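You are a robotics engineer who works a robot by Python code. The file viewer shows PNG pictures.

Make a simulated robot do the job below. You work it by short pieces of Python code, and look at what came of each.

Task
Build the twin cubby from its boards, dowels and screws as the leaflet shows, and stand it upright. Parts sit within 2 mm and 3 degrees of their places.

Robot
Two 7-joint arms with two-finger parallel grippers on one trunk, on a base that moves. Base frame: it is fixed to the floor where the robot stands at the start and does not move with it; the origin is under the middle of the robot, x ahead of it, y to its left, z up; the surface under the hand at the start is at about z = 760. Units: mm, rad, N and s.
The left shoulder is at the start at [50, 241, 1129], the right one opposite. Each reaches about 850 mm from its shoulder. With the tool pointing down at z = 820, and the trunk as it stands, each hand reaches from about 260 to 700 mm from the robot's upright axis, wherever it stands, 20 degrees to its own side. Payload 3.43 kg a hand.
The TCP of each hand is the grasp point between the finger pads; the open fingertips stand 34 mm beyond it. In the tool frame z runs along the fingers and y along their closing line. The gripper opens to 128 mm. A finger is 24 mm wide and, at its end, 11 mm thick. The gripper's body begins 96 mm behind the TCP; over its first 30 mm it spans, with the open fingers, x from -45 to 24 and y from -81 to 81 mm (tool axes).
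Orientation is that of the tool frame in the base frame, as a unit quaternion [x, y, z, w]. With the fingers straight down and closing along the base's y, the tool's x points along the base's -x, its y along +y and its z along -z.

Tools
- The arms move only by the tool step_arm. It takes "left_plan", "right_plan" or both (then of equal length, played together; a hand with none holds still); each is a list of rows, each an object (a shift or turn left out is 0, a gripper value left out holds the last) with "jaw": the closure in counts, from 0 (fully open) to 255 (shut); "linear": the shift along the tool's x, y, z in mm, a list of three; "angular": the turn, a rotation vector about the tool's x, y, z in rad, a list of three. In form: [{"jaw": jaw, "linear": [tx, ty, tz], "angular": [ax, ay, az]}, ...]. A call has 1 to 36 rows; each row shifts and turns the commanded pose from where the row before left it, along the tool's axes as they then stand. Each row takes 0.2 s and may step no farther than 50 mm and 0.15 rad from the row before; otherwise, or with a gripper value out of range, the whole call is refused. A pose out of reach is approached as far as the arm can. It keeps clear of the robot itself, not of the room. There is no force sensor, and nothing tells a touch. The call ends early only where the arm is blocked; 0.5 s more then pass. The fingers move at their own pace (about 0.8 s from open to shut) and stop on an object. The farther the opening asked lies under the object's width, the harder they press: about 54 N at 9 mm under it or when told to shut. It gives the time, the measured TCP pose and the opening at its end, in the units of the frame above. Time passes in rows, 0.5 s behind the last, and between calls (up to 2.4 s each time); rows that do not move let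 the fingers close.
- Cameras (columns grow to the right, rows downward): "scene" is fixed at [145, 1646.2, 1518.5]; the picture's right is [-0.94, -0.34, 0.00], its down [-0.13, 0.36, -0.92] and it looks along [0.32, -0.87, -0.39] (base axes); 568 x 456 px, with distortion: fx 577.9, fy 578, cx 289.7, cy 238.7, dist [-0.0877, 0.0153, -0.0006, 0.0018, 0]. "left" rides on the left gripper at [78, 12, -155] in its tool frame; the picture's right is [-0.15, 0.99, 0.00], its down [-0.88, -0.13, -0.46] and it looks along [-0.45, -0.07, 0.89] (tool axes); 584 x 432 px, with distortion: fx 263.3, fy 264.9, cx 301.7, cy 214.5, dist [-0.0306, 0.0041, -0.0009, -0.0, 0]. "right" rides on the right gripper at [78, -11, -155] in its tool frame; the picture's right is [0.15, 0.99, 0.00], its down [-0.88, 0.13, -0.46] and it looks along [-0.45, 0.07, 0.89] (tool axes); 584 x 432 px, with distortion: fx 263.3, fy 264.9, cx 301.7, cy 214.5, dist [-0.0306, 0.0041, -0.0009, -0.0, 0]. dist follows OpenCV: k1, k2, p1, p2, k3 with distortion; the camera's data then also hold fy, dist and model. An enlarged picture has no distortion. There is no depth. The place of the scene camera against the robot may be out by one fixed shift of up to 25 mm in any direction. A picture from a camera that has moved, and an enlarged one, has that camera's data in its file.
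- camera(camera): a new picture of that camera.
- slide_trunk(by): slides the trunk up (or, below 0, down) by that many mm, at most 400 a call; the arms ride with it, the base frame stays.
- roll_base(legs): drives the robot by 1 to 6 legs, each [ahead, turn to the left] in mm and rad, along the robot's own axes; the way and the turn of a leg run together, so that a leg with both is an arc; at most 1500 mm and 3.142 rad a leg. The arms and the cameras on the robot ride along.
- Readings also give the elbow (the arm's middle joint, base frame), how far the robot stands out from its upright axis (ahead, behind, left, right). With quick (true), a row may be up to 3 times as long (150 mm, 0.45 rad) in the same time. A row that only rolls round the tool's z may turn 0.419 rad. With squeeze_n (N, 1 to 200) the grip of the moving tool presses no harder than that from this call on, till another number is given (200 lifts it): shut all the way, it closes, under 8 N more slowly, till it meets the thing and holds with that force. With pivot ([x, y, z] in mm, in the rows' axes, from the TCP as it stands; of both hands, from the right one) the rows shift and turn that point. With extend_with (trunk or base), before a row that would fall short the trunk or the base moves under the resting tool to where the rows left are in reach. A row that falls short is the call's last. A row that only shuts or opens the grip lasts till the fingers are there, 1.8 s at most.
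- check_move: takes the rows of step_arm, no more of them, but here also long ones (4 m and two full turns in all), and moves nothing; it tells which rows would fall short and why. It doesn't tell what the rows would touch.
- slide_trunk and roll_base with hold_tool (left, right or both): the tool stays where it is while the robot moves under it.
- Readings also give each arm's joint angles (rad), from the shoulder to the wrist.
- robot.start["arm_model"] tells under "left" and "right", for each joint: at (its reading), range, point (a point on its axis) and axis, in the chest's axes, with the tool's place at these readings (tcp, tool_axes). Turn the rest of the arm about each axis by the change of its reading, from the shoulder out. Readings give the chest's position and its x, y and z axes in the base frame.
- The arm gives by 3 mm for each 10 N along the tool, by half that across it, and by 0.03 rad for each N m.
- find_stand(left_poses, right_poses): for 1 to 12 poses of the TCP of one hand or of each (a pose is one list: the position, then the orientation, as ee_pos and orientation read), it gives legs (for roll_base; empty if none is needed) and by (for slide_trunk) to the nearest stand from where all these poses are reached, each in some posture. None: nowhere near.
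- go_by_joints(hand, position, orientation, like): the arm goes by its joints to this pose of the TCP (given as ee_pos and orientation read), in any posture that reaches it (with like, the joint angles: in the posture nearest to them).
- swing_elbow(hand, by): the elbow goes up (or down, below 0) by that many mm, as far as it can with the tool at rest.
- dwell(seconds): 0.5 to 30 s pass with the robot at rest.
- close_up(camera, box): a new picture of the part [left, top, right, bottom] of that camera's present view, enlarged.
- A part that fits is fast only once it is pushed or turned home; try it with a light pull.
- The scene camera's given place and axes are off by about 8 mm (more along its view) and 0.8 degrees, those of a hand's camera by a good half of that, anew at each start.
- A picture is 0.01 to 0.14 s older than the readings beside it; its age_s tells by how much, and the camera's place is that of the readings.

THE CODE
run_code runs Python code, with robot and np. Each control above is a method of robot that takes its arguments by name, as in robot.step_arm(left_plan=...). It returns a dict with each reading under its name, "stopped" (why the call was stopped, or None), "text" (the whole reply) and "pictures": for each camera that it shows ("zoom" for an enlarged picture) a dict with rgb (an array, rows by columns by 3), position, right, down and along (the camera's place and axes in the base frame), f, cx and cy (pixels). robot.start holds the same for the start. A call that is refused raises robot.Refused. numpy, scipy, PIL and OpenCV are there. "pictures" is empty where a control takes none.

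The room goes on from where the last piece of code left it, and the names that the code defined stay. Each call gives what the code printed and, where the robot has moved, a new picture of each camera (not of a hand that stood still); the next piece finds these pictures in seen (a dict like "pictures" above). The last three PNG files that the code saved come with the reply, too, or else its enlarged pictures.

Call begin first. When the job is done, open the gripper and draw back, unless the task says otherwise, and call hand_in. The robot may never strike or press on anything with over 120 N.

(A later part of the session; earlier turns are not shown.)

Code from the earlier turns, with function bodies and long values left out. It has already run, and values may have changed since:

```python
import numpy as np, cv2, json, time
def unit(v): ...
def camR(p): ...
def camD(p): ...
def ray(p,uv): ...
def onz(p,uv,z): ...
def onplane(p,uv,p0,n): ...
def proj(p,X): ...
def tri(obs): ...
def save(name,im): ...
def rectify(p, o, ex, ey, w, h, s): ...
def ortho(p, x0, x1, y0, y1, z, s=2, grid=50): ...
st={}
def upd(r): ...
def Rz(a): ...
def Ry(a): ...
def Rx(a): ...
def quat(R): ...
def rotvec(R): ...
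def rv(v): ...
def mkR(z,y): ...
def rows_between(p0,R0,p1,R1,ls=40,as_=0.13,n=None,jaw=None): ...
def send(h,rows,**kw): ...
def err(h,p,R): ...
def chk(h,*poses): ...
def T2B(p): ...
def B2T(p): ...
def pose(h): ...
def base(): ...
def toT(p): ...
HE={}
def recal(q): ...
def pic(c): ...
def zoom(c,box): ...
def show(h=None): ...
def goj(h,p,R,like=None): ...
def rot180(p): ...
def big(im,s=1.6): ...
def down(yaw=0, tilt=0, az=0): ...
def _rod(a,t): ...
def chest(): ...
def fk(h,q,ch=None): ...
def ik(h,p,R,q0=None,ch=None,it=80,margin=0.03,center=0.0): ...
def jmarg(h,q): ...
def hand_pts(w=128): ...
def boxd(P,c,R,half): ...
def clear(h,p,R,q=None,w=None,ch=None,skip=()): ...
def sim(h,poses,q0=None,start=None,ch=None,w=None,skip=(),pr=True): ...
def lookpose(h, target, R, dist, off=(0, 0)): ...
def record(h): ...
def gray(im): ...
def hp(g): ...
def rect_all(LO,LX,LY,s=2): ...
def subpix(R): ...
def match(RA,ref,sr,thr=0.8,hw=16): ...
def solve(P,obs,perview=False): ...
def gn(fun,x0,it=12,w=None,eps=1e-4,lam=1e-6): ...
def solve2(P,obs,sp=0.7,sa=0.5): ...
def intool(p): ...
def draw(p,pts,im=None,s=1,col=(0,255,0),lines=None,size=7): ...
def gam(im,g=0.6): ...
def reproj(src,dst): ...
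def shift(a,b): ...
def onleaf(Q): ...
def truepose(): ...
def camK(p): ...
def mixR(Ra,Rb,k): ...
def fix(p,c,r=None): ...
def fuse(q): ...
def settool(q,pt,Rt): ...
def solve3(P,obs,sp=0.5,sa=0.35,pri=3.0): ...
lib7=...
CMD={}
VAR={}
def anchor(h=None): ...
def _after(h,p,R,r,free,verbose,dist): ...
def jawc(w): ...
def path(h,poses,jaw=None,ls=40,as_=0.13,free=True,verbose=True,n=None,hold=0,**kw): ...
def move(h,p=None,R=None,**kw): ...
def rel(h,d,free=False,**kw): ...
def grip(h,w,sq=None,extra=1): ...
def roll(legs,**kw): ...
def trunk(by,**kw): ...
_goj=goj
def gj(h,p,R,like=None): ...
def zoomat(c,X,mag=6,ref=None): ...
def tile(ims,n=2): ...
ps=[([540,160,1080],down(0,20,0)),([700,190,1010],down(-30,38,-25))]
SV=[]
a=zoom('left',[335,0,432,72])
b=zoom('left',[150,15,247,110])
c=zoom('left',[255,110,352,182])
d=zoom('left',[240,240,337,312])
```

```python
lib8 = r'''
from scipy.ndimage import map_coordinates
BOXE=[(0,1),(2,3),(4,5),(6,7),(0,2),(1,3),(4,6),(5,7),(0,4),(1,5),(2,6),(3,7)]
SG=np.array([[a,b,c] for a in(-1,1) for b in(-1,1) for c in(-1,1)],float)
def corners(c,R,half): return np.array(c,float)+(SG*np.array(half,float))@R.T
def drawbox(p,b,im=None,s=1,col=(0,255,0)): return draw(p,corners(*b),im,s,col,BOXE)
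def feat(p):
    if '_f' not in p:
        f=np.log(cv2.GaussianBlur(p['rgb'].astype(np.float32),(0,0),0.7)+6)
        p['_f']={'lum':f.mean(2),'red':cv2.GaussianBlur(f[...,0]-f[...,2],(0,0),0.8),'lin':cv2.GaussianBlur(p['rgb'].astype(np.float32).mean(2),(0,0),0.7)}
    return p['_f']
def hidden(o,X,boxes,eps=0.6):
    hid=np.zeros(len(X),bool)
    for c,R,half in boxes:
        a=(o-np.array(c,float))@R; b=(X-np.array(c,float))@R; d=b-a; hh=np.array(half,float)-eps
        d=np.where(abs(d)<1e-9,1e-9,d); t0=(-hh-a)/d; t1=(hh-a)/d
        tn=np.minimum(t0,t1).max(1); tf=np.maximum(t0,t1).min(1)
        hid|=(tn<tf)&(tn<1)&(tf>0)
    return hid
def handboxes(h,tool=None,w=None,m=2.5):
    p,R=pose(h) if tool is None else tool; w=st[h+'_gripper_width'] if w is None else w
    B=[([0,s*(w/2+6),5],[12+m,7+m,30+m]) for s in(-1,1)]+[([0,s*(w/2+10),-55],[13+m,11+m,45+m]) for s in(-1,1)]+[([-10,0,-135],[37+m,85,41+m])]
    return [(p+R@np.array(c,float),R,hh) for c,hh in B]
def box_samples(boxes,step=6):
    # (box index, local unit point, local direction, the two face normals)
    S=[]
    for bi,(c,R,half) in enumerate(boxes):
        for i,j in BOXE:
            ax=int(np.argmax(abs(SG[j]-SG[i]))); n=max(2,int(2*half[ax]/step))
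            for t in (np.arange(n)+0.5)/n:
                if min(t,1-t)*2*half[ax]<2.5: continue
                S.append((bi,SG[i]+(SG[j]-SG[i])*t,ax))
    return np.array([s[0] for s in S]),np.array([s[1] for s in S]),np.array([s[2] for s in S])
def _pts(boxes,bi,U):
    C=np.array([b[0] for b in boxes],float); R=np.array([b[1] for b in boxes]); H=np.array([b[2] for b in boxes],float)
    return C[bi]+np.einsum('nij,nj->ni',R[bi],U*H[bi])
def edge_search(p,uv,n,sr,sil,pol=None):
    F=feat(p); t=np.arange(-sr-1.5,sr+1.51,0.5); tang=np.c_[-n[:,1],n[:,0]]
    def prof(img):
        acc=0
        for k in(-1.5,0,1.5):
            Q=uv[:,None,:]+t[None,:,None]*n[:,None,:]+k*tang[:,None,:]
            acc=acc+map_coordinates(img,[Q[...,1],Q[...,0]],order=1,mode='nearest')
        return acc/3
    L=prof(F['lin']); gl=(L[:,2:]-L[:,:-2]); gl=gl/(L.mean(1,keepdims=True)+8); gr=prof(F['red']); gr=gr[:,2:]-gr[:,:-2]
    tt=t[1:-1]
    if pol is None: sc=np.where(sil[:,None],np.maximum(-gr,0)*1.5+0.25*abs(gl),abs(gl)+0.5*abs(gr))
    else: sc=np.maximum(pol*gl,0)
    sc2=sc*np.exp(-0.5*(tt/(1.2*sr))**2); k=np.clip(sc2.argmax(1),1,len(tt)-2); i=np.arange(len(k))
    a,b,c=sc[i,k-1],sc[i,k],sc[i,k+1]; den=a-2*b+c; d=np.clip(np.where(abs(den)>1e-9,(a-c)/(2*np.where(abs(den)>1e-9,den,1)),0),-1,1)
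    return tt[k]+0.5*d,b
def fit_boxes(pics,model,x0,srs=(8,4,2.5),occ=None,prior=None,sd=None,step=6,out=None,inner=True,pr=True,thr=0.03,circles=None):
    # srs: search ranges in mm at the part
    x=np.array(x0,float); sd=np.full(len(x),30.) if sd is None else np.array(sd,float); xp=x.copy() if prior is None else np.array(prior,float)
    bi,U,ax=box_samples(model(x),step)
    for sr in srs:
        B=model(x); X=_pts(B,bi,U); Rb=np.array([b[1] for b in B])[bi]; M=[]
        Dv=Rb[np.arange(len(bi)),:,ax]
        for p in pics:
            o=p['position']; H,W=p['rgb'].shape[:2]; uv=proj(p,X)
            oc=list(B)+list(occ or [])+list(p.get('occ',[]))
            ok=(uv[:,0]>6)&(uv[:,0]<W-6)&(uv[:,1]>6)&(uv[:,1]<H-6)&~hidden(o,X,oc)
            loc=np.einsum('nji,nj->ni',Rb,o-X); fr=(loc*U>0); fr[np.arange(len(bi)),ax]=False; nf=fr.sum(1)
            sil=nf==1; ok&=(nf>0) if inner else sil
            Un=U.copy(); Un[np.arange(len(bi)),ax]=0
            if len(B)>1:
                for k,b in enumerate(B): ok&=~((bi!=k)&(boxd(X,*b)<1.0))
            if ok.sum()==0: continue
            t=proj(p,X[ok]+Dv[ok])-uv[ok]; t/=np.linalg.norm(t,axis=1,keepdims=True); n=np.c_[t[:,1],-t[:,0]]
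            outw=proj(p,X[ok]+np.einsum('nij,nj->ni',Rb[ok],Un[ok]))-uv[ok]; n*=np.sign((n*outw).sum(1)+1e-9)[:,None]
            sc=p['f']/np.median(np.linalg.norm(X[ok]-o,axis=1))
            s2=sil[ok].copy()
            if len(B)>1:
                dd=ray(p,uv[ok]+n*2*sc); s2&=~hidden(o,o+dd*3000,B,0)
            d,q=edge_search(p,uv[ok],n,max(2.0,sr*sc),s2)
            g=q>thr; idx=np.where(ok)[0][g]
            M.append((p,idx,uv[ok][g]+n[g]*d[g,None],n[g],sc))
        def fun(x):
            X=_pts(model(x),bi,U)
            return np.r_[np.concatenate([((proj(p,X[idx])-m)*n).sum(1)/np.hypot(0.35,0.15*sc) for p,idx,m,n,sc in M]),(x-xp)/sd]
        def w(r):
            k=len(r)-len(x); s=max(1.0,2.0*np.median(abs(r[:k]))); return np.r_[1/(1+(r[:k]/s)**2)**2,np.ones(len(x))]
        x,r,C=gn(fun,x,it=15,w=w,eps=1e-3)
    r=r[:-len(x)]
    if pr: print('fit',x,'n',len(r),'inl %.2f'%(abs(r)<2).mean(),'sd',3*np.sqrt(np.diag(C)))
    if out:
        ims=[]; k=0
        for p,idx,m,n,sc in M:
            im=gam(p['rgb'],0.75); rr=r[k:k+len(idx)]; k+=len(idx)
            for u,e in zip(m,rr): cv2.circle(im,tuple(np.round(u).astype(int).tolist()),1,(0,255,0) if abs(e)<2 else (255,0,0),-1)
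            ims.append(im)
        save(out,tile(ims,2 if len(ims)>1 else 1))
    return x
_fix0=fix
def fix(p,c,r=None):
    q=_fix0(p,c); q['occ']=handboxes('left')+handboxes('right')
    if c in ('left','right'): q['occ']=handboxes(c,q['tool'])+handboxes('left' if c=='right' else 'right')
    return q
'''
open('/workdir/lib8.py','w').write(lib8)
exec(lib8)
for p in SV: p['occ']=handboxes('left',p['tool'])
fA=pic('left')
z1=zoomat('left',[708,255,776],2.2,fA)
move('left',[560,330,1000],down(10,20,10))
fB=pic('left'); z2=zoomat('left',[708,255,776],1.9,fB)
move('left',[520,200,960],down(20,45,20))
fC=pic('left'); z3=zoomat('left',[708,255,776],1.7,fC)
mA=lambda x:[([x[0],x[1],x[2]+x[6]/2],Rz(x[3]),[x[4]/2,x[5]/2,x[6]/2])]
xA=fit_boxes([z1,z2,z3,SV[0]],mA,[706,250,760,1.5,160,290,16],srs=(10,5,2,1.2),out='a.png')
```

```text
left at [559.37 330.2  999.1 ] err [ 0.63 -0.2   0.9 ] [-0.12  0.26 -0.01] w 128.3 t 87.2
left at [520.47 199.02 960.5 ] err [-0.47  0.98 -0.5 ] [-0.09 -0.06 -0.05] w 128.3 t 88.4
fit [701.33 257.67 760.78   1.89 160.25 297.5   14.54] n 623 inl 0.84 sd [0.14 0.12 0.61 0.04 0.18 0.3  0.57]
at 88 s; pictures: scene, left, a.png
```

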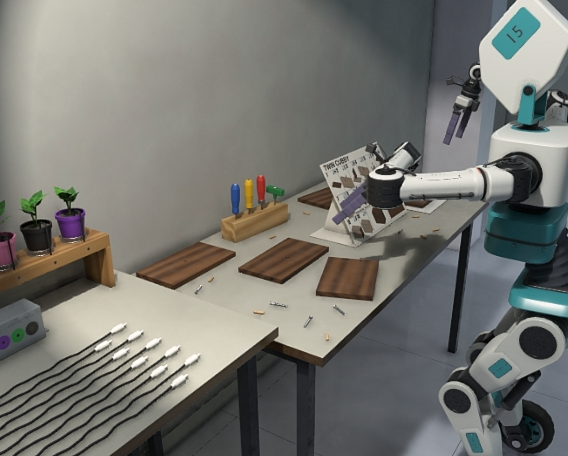

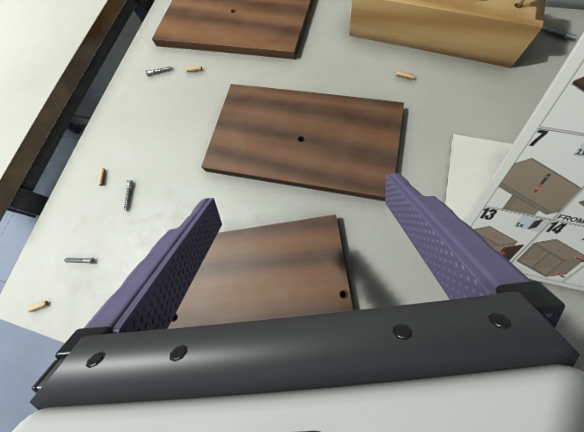

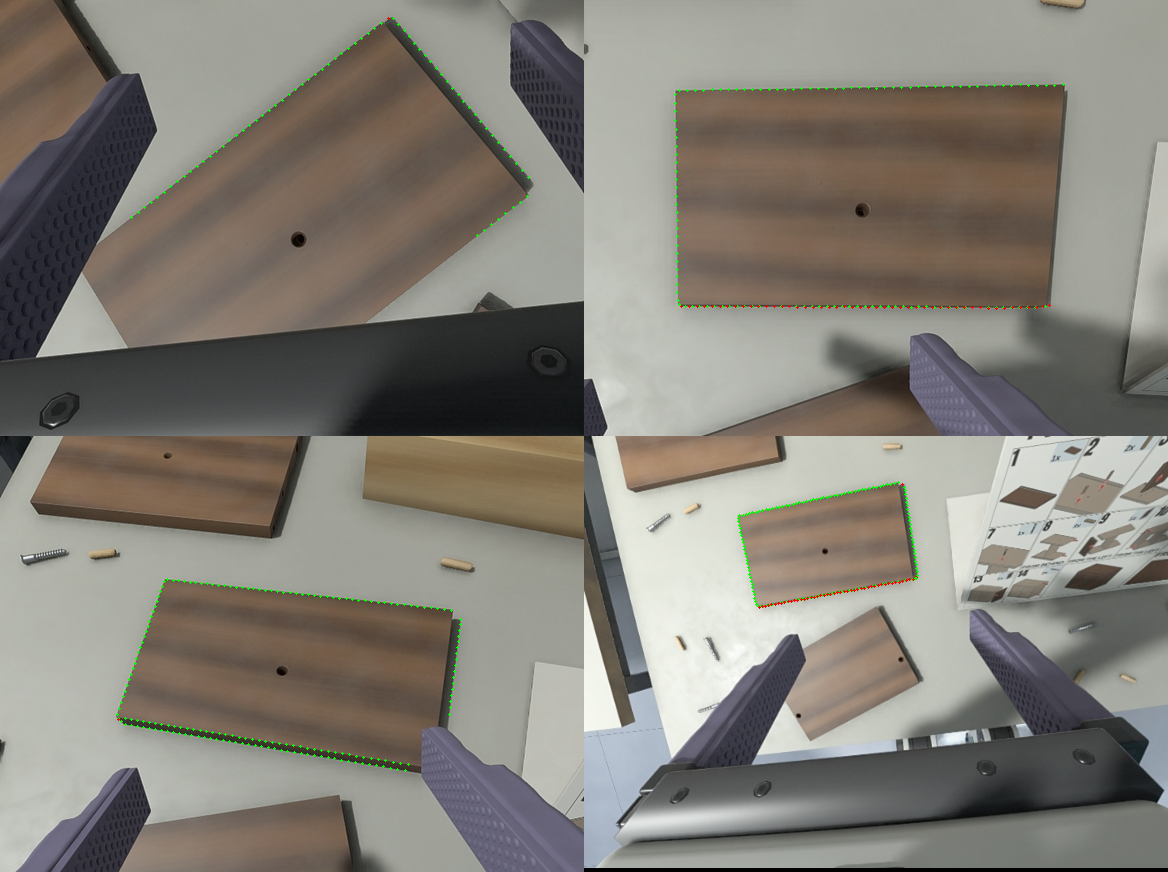

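```python
lib9 = r'''
def edge_search(p,uv,n,sr,sil,pol=None):
    F=feat(p); t=np.arange(-sr-2.5,sr+2.51,0.5); tang=np.c_[-n[:,1],n[:,0]]
    def prof(img):
        acc=0
        for k in(-2,-1,0,1,2):
            Q=uv[:,None,:]+t[None,:,None]*n[:,None,:]+k*tang[:,None,:]
            acc=acc+map_coordinates(img,[Q[...,1],Q[...,0]],order=1,mode='nearest')
        return acc/5
    L=prof(F['lin']); gl=(L[:,2:]-L[:,:-2]); gl=gl/(L.mean(1,keepdims=True)+8); gr=prof(F['red']); gr=gr[:,2:]-gr[:,:-2]
    tt=t[1:-1]; win=np.exp(-0.5*(tt/(1.2*sr))**2)
    if pol is None:
        s0=np.maximum(-gr,0)*win; k0=s0.argmax(1); near=abs(tt[None]-tt[k0][:,None])<=1.6
        good=(s0.max(1)>0.02)[:,None]
        sc=np.where(sil[:,None],(abs(gl)+np.maximum(-gr,0))*good,abs(gl)+0.5*abs(gr))
        sc2=np.where(sil[:,None],sc*near,sc*win)
    else: sc=np.maximum(pol*gl,0); sc2=sc*win
    k=np.clip(sc2.argmax(1),1,len(tt)-2); i=np.arange(len(k))
    a,b,c=sc[i,k-1],sc[i,k],sc[i,k+1]; den=a-2*b+c; d=np.clip(np.where(abs(den)>1e-9,(a-c)/(2*np.where(abs(den)>1e-9,den,1)),0),-1,1)
    return tt[k]+0.5*d,b
'''
open('/workdir/lib9.py','w').write(lib9)
exec(lib9)
xA=fit_boxes([z1,z2,z3,SV[0]],mA,[701,261,760,1.9,160,290,16],srs=(6,3,1.5,1.0),out='a.png')
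xB=fit_boxes([z3,fC,SV[1],fB],mA,[945,455,760,0,160,290,16],srs=(15,8,3,1.5),sd=[30,30,.5,10,1,5,.5],out='b.png')
xS=fit_boxes([SV[0],fB,fC],mA,[470,250,760,20.5,160,246,16],srs=(12,6,3,1.5),sd=[30,30,.5,10,5,10,.5],out='c.png')
```

```text
fit [701.17 261.83 760.53   1.88 160.5  289.25  15.04] n 659 inl 0.84 sd [0.14 0.11 0.58 0.04 0.18 0.29 0.56]
fit [940.46 457.62 759.49   0.69 161.43 304.24  14.99] n 361 inl 0.87 sd [1.3  1.01 1.36 0.09 0.48 1.26 0.27]
fit [469.1  262.67 759.62  21.79 159.96 250.7   15.55] n 209 inl 0.77 sd [0.3  0.32 1.1  0.18 0.65 0.67 1.26]
at 88 s; pictures: a.png, b.png, c.png
```

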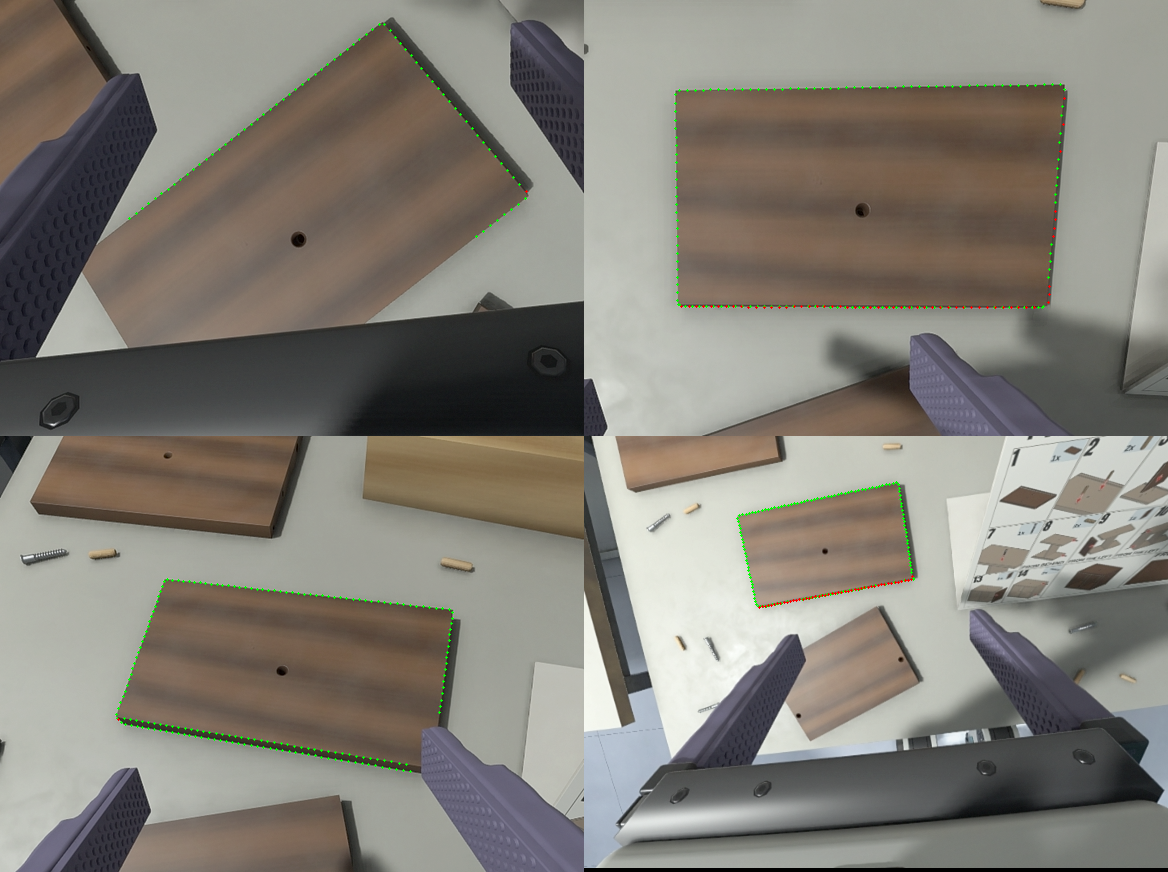

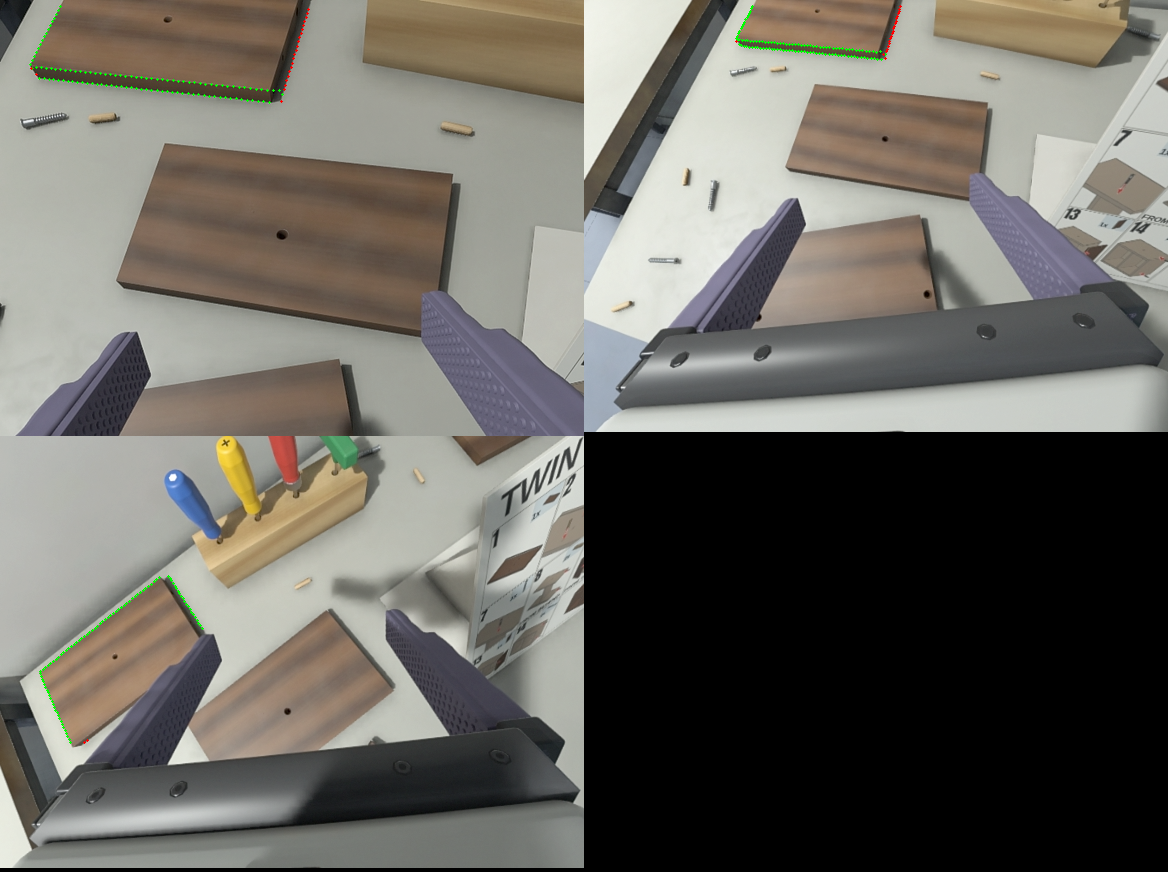

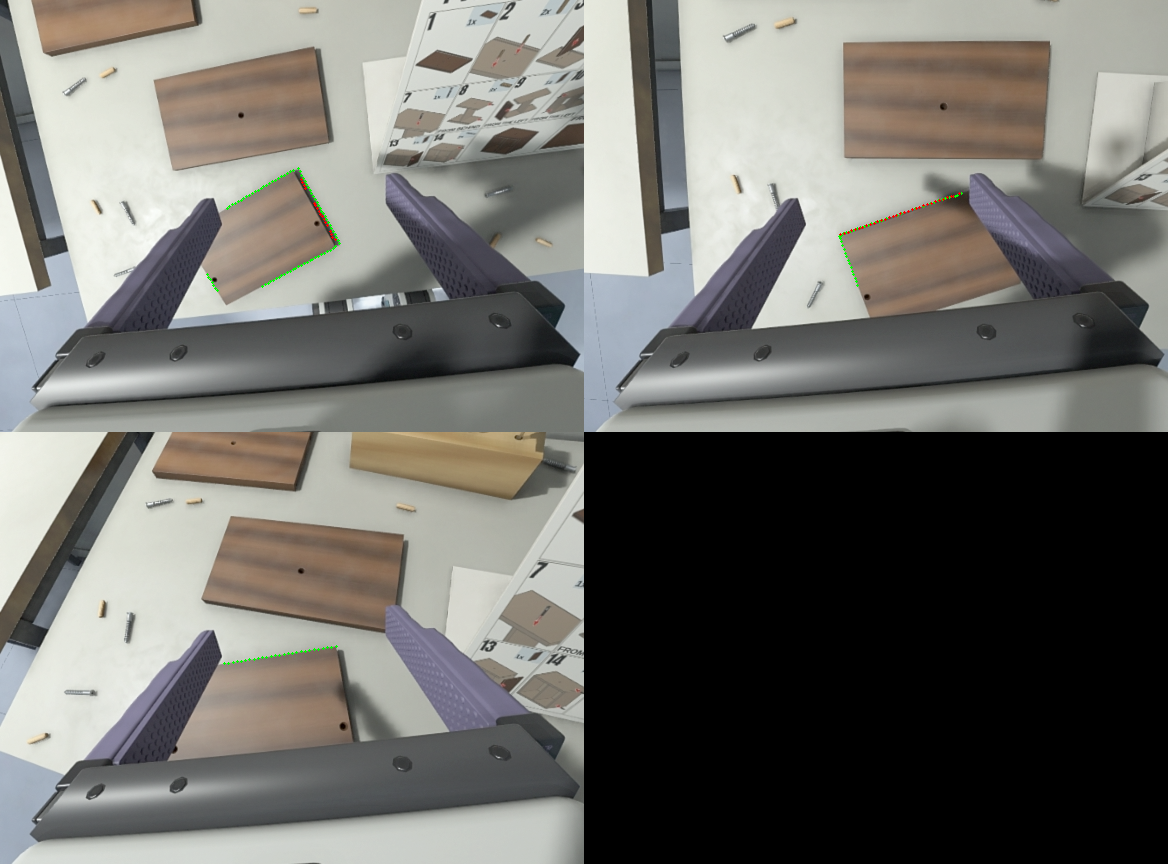

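```python
move('left',[420,330,1000],down(0,0,0))
move('left',[330,330,960],down(45,25,215))
b1=pic('left')
sc=pic('scene')
zs=zoom('scene',[120,130,500,400])
save('a.png',big(zs['rgb'],1.9)); save('b.png',big(b1['rgb'],1.5))
print(zs['f'],zs['cx'],zs['cy'],zs['rgb'].shape)
```

```text
left at [ 420.43  329.14 1001.3 ] err [-0.43  0.86 -1.3 ] [ 0.03 -0.23  0.18] w 128.3 t 90.3
left at [330.51 330.48 958.3 ] err [-0.51 -0.48  1.7 ] [-0.37  0.13  0.  ] w 128.3 t 92.1
849.6 253.7 186.7 (453, 568, 3)
at 92 s; pictures: scene, left, a.png, b.png
```

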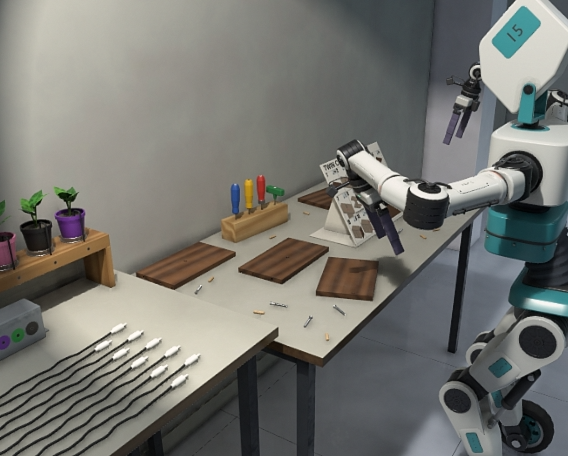

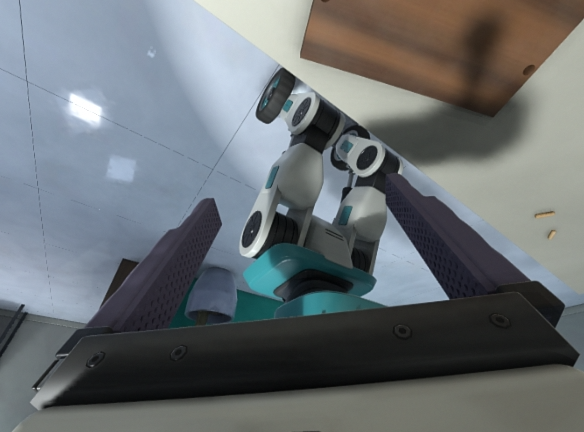

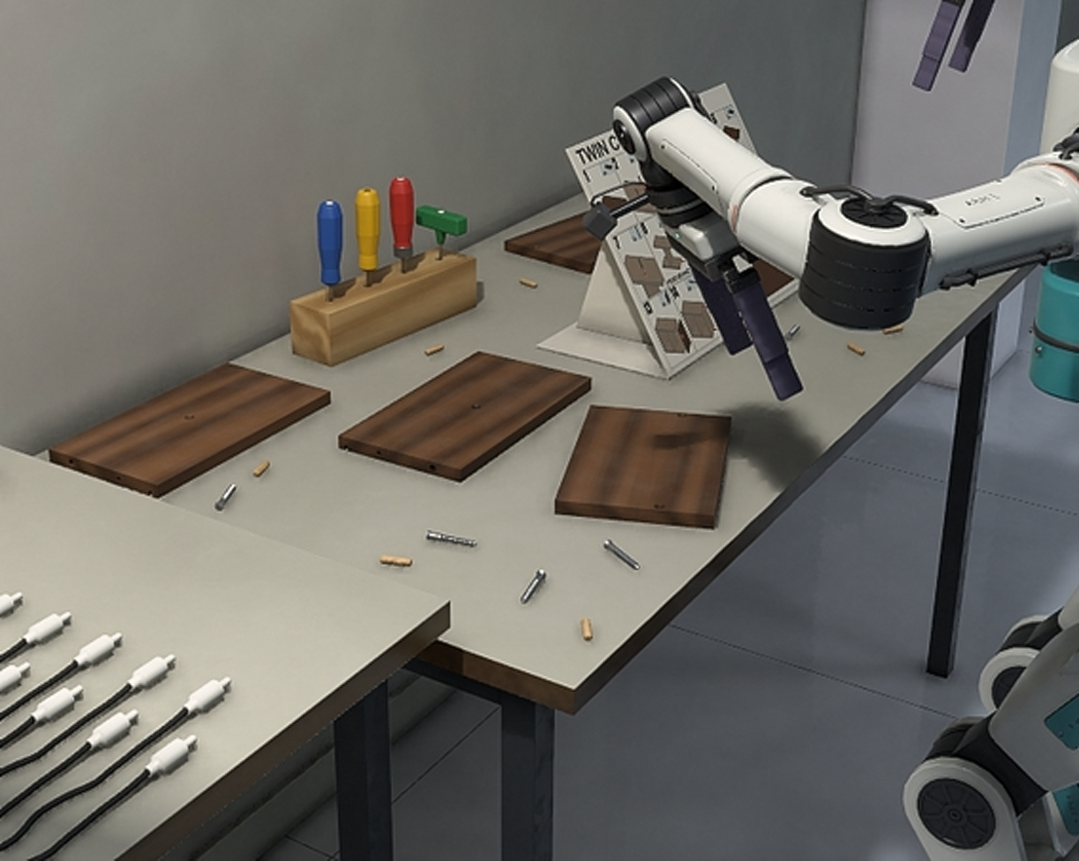

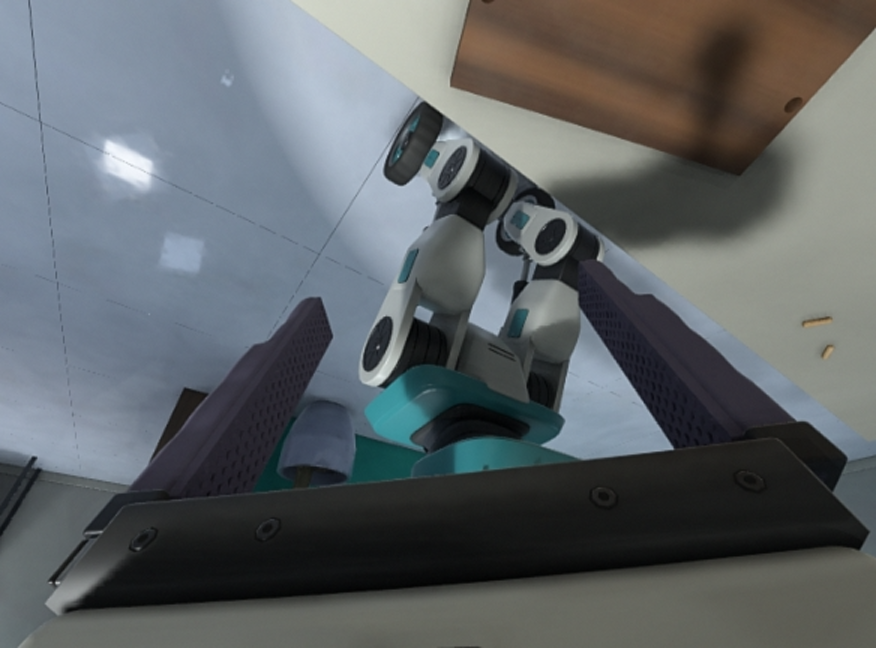

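```python
def mflat(w,l,t=16,z=760): return lambda x:[([x[0],x[1],z+t/2],Rz(x[2]),[w/2,l/2,t/2])]
xA=fit_boxes([z1,z2,z3],mflat(160,288),[701.2,261.8,1.9],srs=(2,1))
xB=fit_boxes([z3,fC,SV[1]],mflat(160,288),[940,465,0.7],srs=(3,1.5))
xS=fit_boxes([SV[0],fB,fC,b1],mflat(160,240),[467,267.5,21.8],srs=(3,1.5))
def top(x,w,l,su,sv): return np.array([x[0],x[1],776])+Rz(x[2])@np.array([su*w/2,sv*l/2,0])
Xs=[top(xA,160,288,1,-1),top(xA,160,288,-1,-1),top(xA,160,288,-1,1),top(xA,160,288,1,1),top(xB,160,288,1,-1),top(xB,160,288,-1,-1),top(xB,160,288,1,1),top(xS,160,240,1,-1),top(xS,160,240,-1,-1),top(xS,160,240,-1,1),top(xS,160,240,1,1),[719.4,35,1017.5],[719.4,-380,1017.5]]
uv=(np.array([(478,351),(591,377),(461,468),(338,434),(229,364),(330,389),(49,449),(590,405),(731,416),(714,513),(556,501),(566,149),(726,83)])+0.5)/1.9-0.5
def fun(x):
    HE['scene']=np.r_[x[:3],x[3:]/1000]; recal(zs); return np.r_[(proj(zs,Xs)-uv).ravel()/0.6,x[:3]/20,x[3:]/15]
x,r,C=gn(fun,np.zeros(6),w=lambda r:1/(1+(r/2)**2)); fun(x); print(x,r[:26].reshape(-1,2).T*0.6)
recal(sc)
print('table corner',onz(zs,np.array([575,689])/1.9,760))
zb=zoom('scene',[420,190,568,456])
save('a.png',big(gam(zb['rgb']),1.6))
zc=zoom('left',[220,150,420,320]); save('b.png',big(gam(zc['rgb']),1.5))
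```

```text
fit [701.06 261.61   1.91] n 459 inl 0.79 sd [0.07 0.16 0.05]
fit [938.83 462.79   0.69] n 434 inl 0.76 sd [0.15 0.19 0.09]
fit [467.25 267.48  21.76] n 310 inl 0.64 sd [0.2  0.22 0.15]
[ -8.91 -13.21 -12.55   2.85  -1.14   9.37] [[ 0.52  0.88 -0.26  0.21 -0.64  0.44 -0.25  0.63  0.75 -0.08 -0.94 -1.6  -3.65]
 [-0.86 -0.62  0.4   0.42 -1.23  0.55 -0.12 -0.59 -0.3   1.08 -0.54  1.48  0.84]]
table corner [319.11 660.91 760.  ]
at 92 s; pictures: a.png, b.png
```

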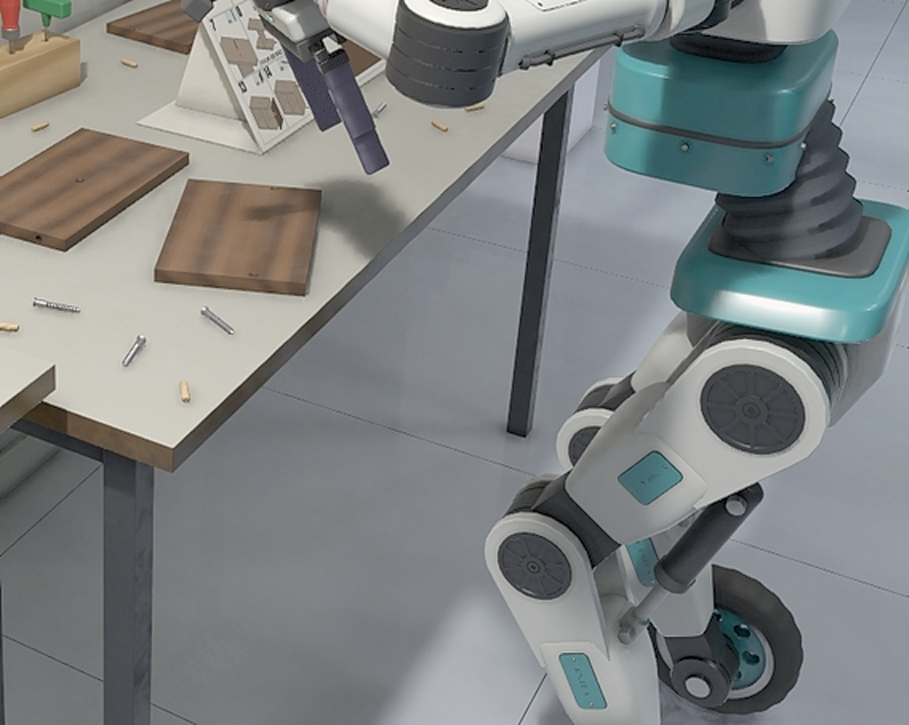

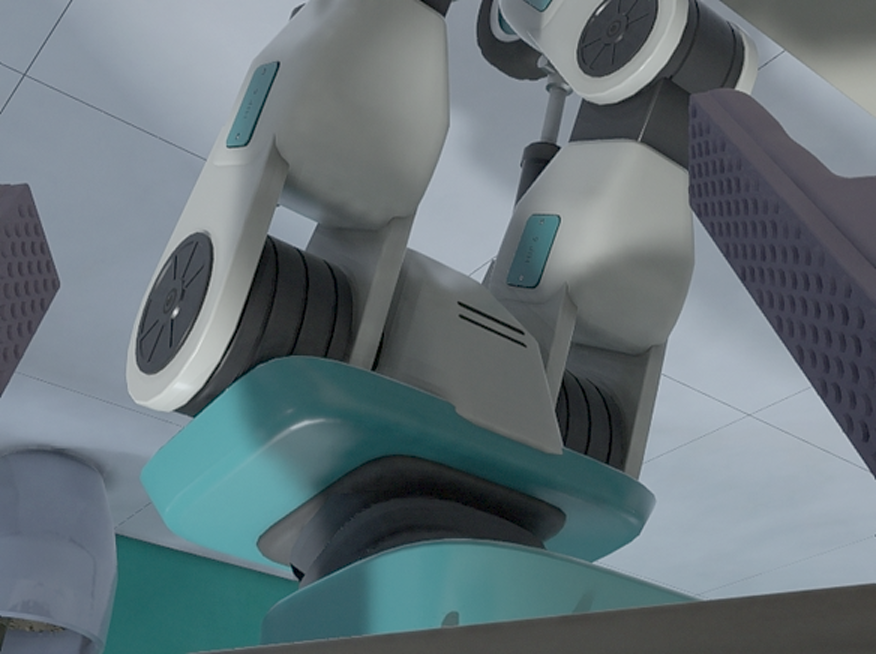

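```python
def P_(u,v,s): return (np.array([u,v])+0.5)/s-0.5
print('hip disc',tri([(zb,P_(752,409,1.6)),(zc,P_(171,301,1.5))]))
print('pelvis front-left corner',tri([(zb,P_(680,290,1.6)),(zc,P_(295,385,1.5))]))
print('pelvis rear-left corner',tri([(zb,P_(868,325,1.6)),(zc,P_(150,480,1.5))]))
print('knee',tri([(zb,P_(533,566,1.6)),(b1,P_(452,167,1.5))]))
print('belly front', onplane(zb,P_(606,150,1.6),[0,90,0],[0,1,0]), 'belly side',onplane(zb,P_(700,185,1.6),[0,125,0],[0,1,0]),onplane(zb,P_(790,185,1.6),[0,110,0],[0,1,0]))
print('wheel',onplane(b1,P_(405,150,1.5),[0,0,100],[0,0,1]))
print('leg',onz(zb,P_(518,435,1.6),0),'white box',onz(zb,P_(505,158,1.6),0))
print('dark thing',onz(b1,P_(185,390,1.5),0),onz(b1,P_(205,393,1.5),0),'wall',onz(b1,P_(100,478,1.5),0),onz(b1,P_(360,432,1.5),0),onz(b1,P_(30,460,1.5),0))
_=sim('left',[([330,400,1000],down(110,45,150))])
move('left',[330,400,1000],down(110,45,150))
b2=pic('left')
```

```text
hip disc (array([-72.09, 190.45, 685.6 ]), array([0.43, 0.43]))
pelvis front-left corner (array([ 20.3 , 148.58, 774.63]), array([0.46, 0.46]))
pelvis rear-left corner (array([-152.11,  147.79,  778.6 ]), array([8.15, 8.15]))
knee (array([123.62, 183.06, 402.65]), array([0.47, 0.47]))
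belly front [127.48  90.   884.99] belly side [ 21.74 125.   883.72] [-58.64 110.   898.06]
wheel [-58.95 202.11 100.  ]
leg [ 403.97 -668.57    0.  ] white box [  852.41 -1833.69     0.  ]
dark thing [-2142.22   444.19     0.  ] [-2105.48   341.42     0.  ] wall [-4793.74   831.8      0.  ] [-2040.33  -640.28     0.  ] [-4581.6   1363.16     0.  ]
0 [ 330.  400. 1000.] ikerr 0.0 clear 153 table q [ 2.29  0.79 -2.5   1.69 -1.06  1.98  2.49] elb [ 228.  454. 1269.]
left at [329.8  400.47 999.4 ] err [ 0.2  -0.47  0.6 ] [-0.05 -0.19 -0.29] w 128.3 t 94.9
at 95 s; pictures: scene, left
```

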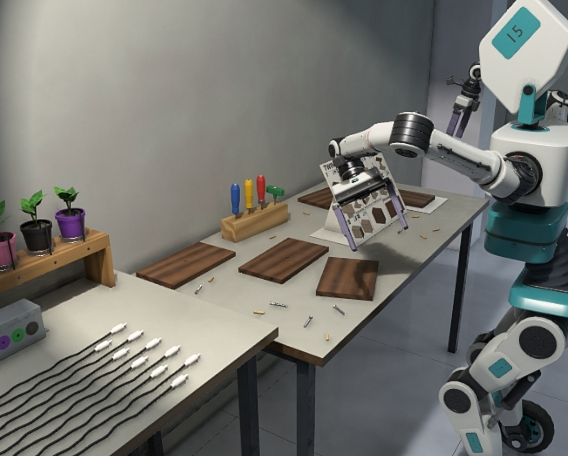

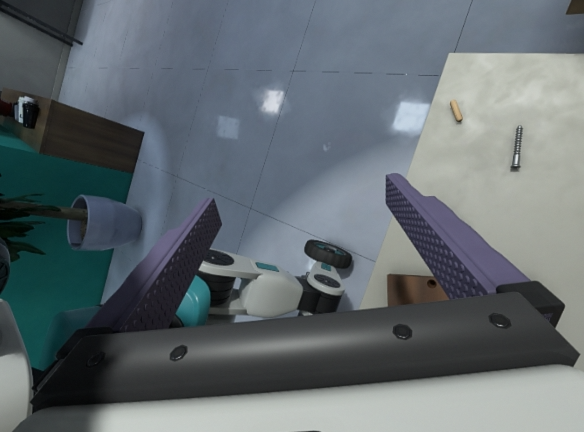

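```python
print('pot',onz(b2,[135,225],0),'cabinet',onz(b2,[143,132],0),'table corner',onz(b2,[449,53],760),onz(b2,[380,250],760))
move('left',[420,330,1000],down(0,0,0))
for q0 in ([1.6,0.6,1.5,1.7,1.2,1.6,0],[1.6,0.6,-1.5,1.7,-1.2,1.6,0],[1.2,0.8,-1.0,1.7,-1.2,1.3,0]):
    q,e,Pj=ik('right',[400,-330,1000],down(0),q0,center=0.05); print(q,e,Pj[3])
show()
```

```text
pot [-1841.69  -321.38     0.  ] cabinet [-2132.58   447.54     0.  ] table corner [323.98 660.77 760.  ] [326.86 372.84 760.  ]
left at [ 419.84  330.23 1000.7 ] err [ 0.16 -0.23 -0.7 ] [0.43 0.28 0.06] w 128.3 t 98.5
[ 1.61 -0.37  1.28  1.72  1.47  1.98 -1.36] 100.57981570884105 [ 346.46 -143.83 1147.21]
[ 1.82  1.2  -1.51  1.95 -1.38  1.8   0.78] 2.859024148905458e-05 [ 179.91 -521.27 1162.83]
[ 1.66  1.19 -1.32  1.95 -1.41  1.86  0.79] 4.4654111891958924e-05 [ 185.15 -520.28 1146.47]
left p [ 419.84  330.23 1000.7 ] z [0.005, -0.007, -1.0] y [-0.001, -1.0, 0.007] w 128.3 q [2.244, 1.101, -2.056, 1.868, -1.257, 1.602, 0.696] elb [ 181.  509. 1221.]
right p [ 432.25 -478.77 1079.8 ] z [0.259, 0.002, -0.966] y [-0.001, -1.0, -0.003] w 128.1 q [-0.37, 1.801, 0.754, 1.682, -1.374, 1.656, 0.272] elb [  96. -540. 1203.]
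base [-0.33 -1.53  0.32] chest z 1129.8 out [520.0, 280.0, 579.0, 600.0]
at 99 s; pictures: scene, left
```

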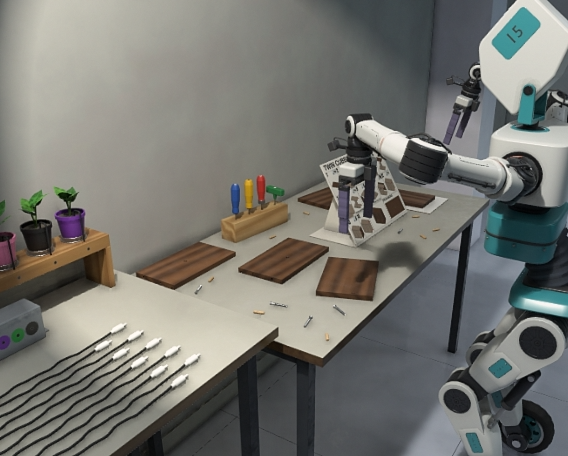

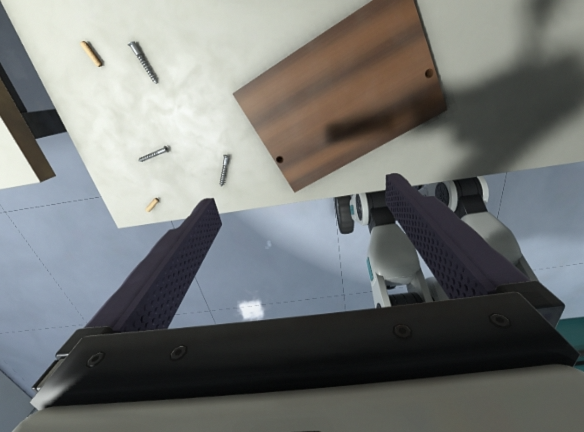

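```python
r=gj('right',[400,-400,1050],down(0),like=[1.8,1.1,-1.5,1.9,-1.35,1.7,0.7]); print(r['text'][:200])
move('right',[430,-80,900],down(0),jaw=jawc(30))
fR=pic('right')
move('right',[430,-80,805],down(0))
for z in (799,796,794,792.5,791,789.5,788):
    move('right',[430,-80,z],down(0),free=z>795,verbose=False)
    f=pic('right'); print(z,pose('right')[0],f['tool'][0],st['chest position'])
move('right',[430,-80,900],down(0))
save('a.png',ortho(fR,300,600,-400,100,764,2))
```

```text
right goj err [0.66 0.27 0.6 ] [-0.11 -0.01 -0.05] q [2.037, 1.269, -1.623, 1.78, -1.342, 1.923, 0.55]
time_s: 103.8
left_ee_pos: [488.1, 215.9, 1000.8]
left_orientation: [0.992, -0.123, 0.001, 0.003]
left_gripper_width: 128.3
left_joint angles: [2.253, 1.098, -2.07, 1.869, -1.255, 1.595, 0.7]
left_elb
right at [429.61 -79.35 902.3 ] err [ 0.39 -0.65 -2.3 ] [ 0.14 -0.21  0.06] w 30.3 t 106.1
right at [429.   -78.57 804.  ] err [ 1.   -1.43  1.  ] [-0.1  -0.13 -0.05] w 30.3 t 107.1
799 [431.46 -81.35 797.9 ] [431.26 -80.67 798.03] [0.1, -0.1, 1127.4]
796 [432.26 -80.01 795.4 ] [431.48 -80.55 795.56] [0.1, -0.1, 1127.4]
794 [429.76 -80.75 794.  ] [430.42 -80.66 793.53] [0.0, -0.2, 1127.4]
792.5 [429.76 -80.75 793.9 ] [430.41 -80.68 793.48] [-0.2, -0.0, 1127.5]
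791 [429.83 -80.63 793.9 ] [430.46 -80.52 793.44] [-0.3, -0.0, 1127.5]
right at [429.83 -80.63 793.9 ] err [ 0.17  0.63 -4.4 ] [-0.11 -0.01  0.18] w 30.7 t 109.7
789.5 [429.83 -80.63 793.9 ] [429.92 -80.94 793.84] [-0.9, 0.1, 1128.8]
right at [429.83 -80.63 793.9 ] err [ 0.17  0.63 -5.9 ] [-0.11 -0.01  0.18] w 30.7 t 110.1
788 [429.83 -80.63 793.9 ] [429.92 -80.94 793.84] [-0.9, 0.1, 1128.7]
right at [430.1  -80.05 900.8 ] err [-0.1   0.05 -0.8 ] [-0.23 -0.03  0.18] w 30.6 t 111.2
at 111 s; pictures: scene, right, a.png
```

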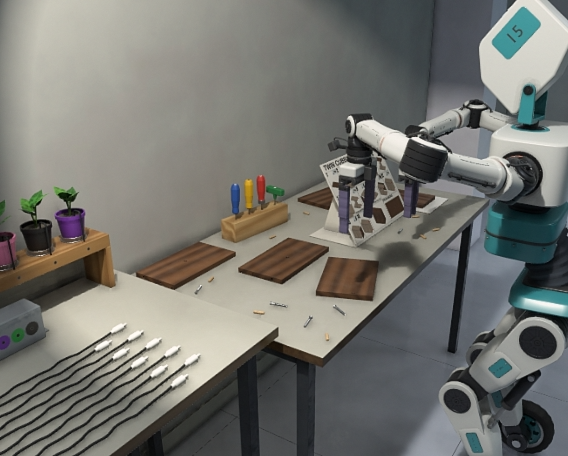

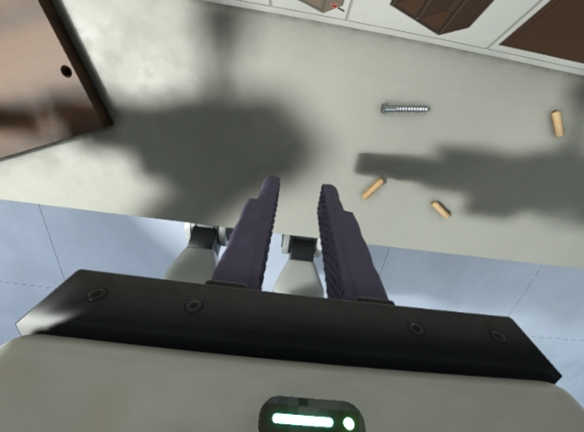

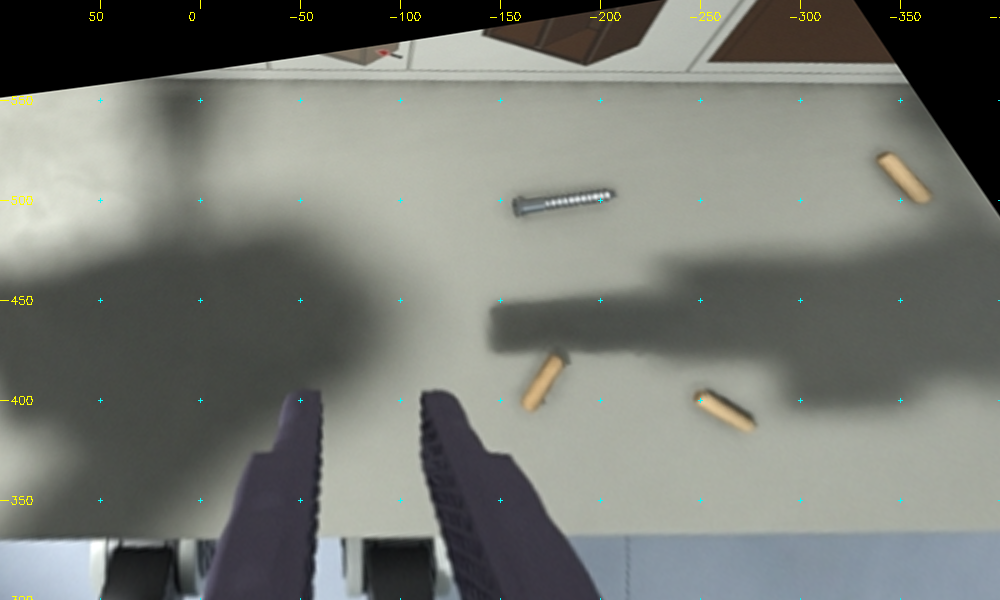

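```python
lib10 = r'''
def findsmall(p,xy,kind='dowel',z=764,win=42,s=6):
    x0,y0=xy[:2]; im=ortho(p,x0-win,x0+win,y0-win,y0+win,z,s,0); f=cv2.GaussianBlur(im.astype(np.float32),(0,0),1.5)
    if kind=='dowel':
        c=(f[...,0]-f[...,2])/(f[...,0]+f[...,2]+10); bg=np.median(c); m=c>bg+0.45*(np.percentile(c,99)-bg)
    else:
        c=(f[...,2]-f[...,0])/(f[...,0]+f[...,2]+10); c=cv2.GaussianBlur(c,(0,0),3); bg=np.median(c); m=c>bg+0.4*(np.percentile(c,98.5)-bg)
        m=cv2.morphologyEx(m.astype(np.uint8),cv2.MORPH_CLOSE,np.ones((13,13)))>0
    n,lab,stt,cen=cv2.connectedComponentsWithStats(m.astype(np.uint8))
    sc=[(-min(stt[i,4],5000)/5000*60+np.linalg.norm(cen[i]-win*s)/s) for i in range(1,n)]; i=1+int(np.argmin(sc))
    v,u=np.nonzero(lab==i); Q=np.c_[x0+win-v/s,y0+win-u/s]; c=Q.mean(0)
    w,V=np.linalg.eigh(np.cov((Q-c).T)); e=V[:,1]; t=(Q-c)@e; a,b=np.percentile(t,[0.3,99.7]); nn=np.array([-e[1],e[0]]); d=(Q-c)@nn
    if kind!='dowel' and np.ptp(d[t<a+4])>np.ptp(d[t>b-4]): e=-e; a,b=-b,-a   # e points to the head
    c=c+e*(a+b)/2; L=b-a
    def px(q): return (int(round((y0+win-q[1])*s)),int(round((x0+win-q[0])*s)))
    im=gam(im,0.8); Lh=15 if kind=='dowel' else 25; r=4 if kind=='dowel' else 3.5
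    cv2.polylines(im,[np.array([px(c+e*i*Lh+nn*j*r) for i,j in((-1,-1),(-1,1),(1,1),(1,-1))])],True,(0,255,0),1); cv2.circle(im,px(c+e*Lh),4,(255,0,0),1)
    ang=np.degrees(np.arctan2(e[1],e[0])); print(kind,c,'ang %.1f len %.1f wid %.1f'%(ang,L,len(Q)/s/s/L))
    return c,ang,im
def dirv(a): return np.array([np.cos(np.radians(a)),np.sin(np.radians(a)),0.])
def wrap(a,c=0,per=360): return (a-c+per/2)%per-per/2+c
def yawof(h):
    R=CMD[h][1]; return np.degrees(np.arctan2(R[1,0],R[0,0]))
'''
open('/workdir/lib10.py','w').write(lib10)
exec(lib10)
move('right',[400,-200,870],down(0),jaw=jawc(60))
f=pic('right'); ims=[]; SM={}
for n,xy,k in (('d1',(410,-172),'dowel'),('d2',(395,-262),'dowel'),('d3',(511,-351),'dowel'),('s1',(500,-182),'screw')):
    z=zoomat('right',[*xy,764],4,f); c,a,im=findsmall(z,xy,k); ims.append(im); SM[n]=(c,a)
save('a.png',cv2.resize(tile(ims,4),None,fx=.6,fy=.6))
```

```text
right at [ 399.88 -201.58  869.1 ] err [0.12 1.58 0.9 ] [-0.34 -0.04  0.06] w 60.6 t 112.5
dowel [ 409.42 -170.12] ang 147.8 len 31.3 wid 8.2
dowel [ 395.52 -260.88] ang 59.3 len 31.9 wid 8.4
dowel [ 512.21 -350.73] ang -136.8 len 31.6 wid 9.1
screw [ 500.17 -180.9 ] ang 98.0 len 51.1 wid 5.1
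at 112 s; pictures: scene, right, a.png
```

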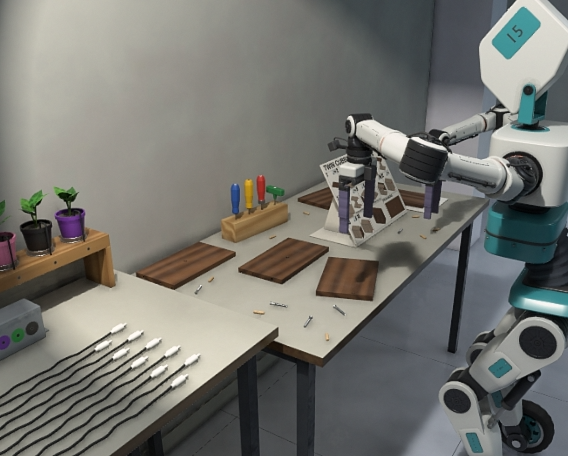

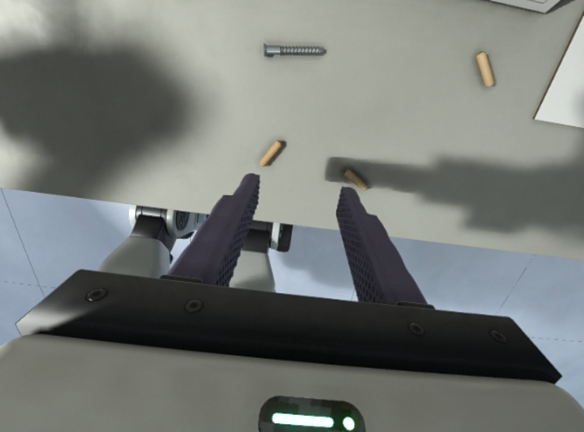

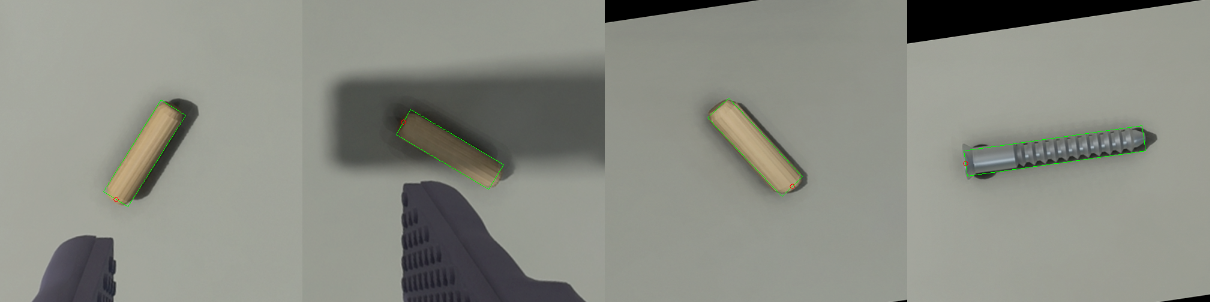

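```python
def pick_small(h,c,yaw,off=0,kind='dowel',sq=30,refine=True,zg=794.7,lift=50,w0=30):
    e=dirv(yaw); p=np.r_[c[:2],0]-e*off
    move(h,p+[0,0,835],down(yaw),jaw=jawc(w0+20),verbose=False)
    if refine:
        z=zoomat(h,[*c[:2],764],3); c,a,im=findsmall(z,c,kind); save('find.png',cv2.resize(im,None,fx=.5,fy=.5))
        yaw=wrap(a,yaw,180); e=dirv(yaw); p=np.r_[c,0]-e*off
    move(h,p+[0,0,808],down(yaw),jaw=jawc(w0),verbose=False)
    move(h,p+[0,0,zg],down(yaw),ls=8,free=False)
    w=grip(h,0,sq,extra=3)
    move(h,p+[0,0,zg+lift],down(yaw),ls=20,verbose=False)
    print('width after lift',st[h+'_gripper_width']); return yaw
yw=pick_small('right',SM['d1'][0],SM['d1'][1]-180,off=14)
z=zoomat('right',pose('right')[0]+pose('right')[1]@[10,0,31],5)
zt=intool(z); save('a.png',draw(zt,[[x_,y_,z_] for x_ in(-1,29) for y_ in(-4,4) for z_ in (30.7,)],lines=[(0,1),(1,3),(3,2),(2,0)]))
```

```text
dowel [ 409.94 -170.12] ang 148.5 len 31.3 wid 8.3
right at [ 399.02 -163.4   794.9 ] err [-1.03  0.6  -0.2 ] [-0.13 -0.1  -0.13] w 30.7 t 115.4
right grip 6.0
width after lift 6.0
at 119 s; pictures: scene, right, find.png, a.png
```

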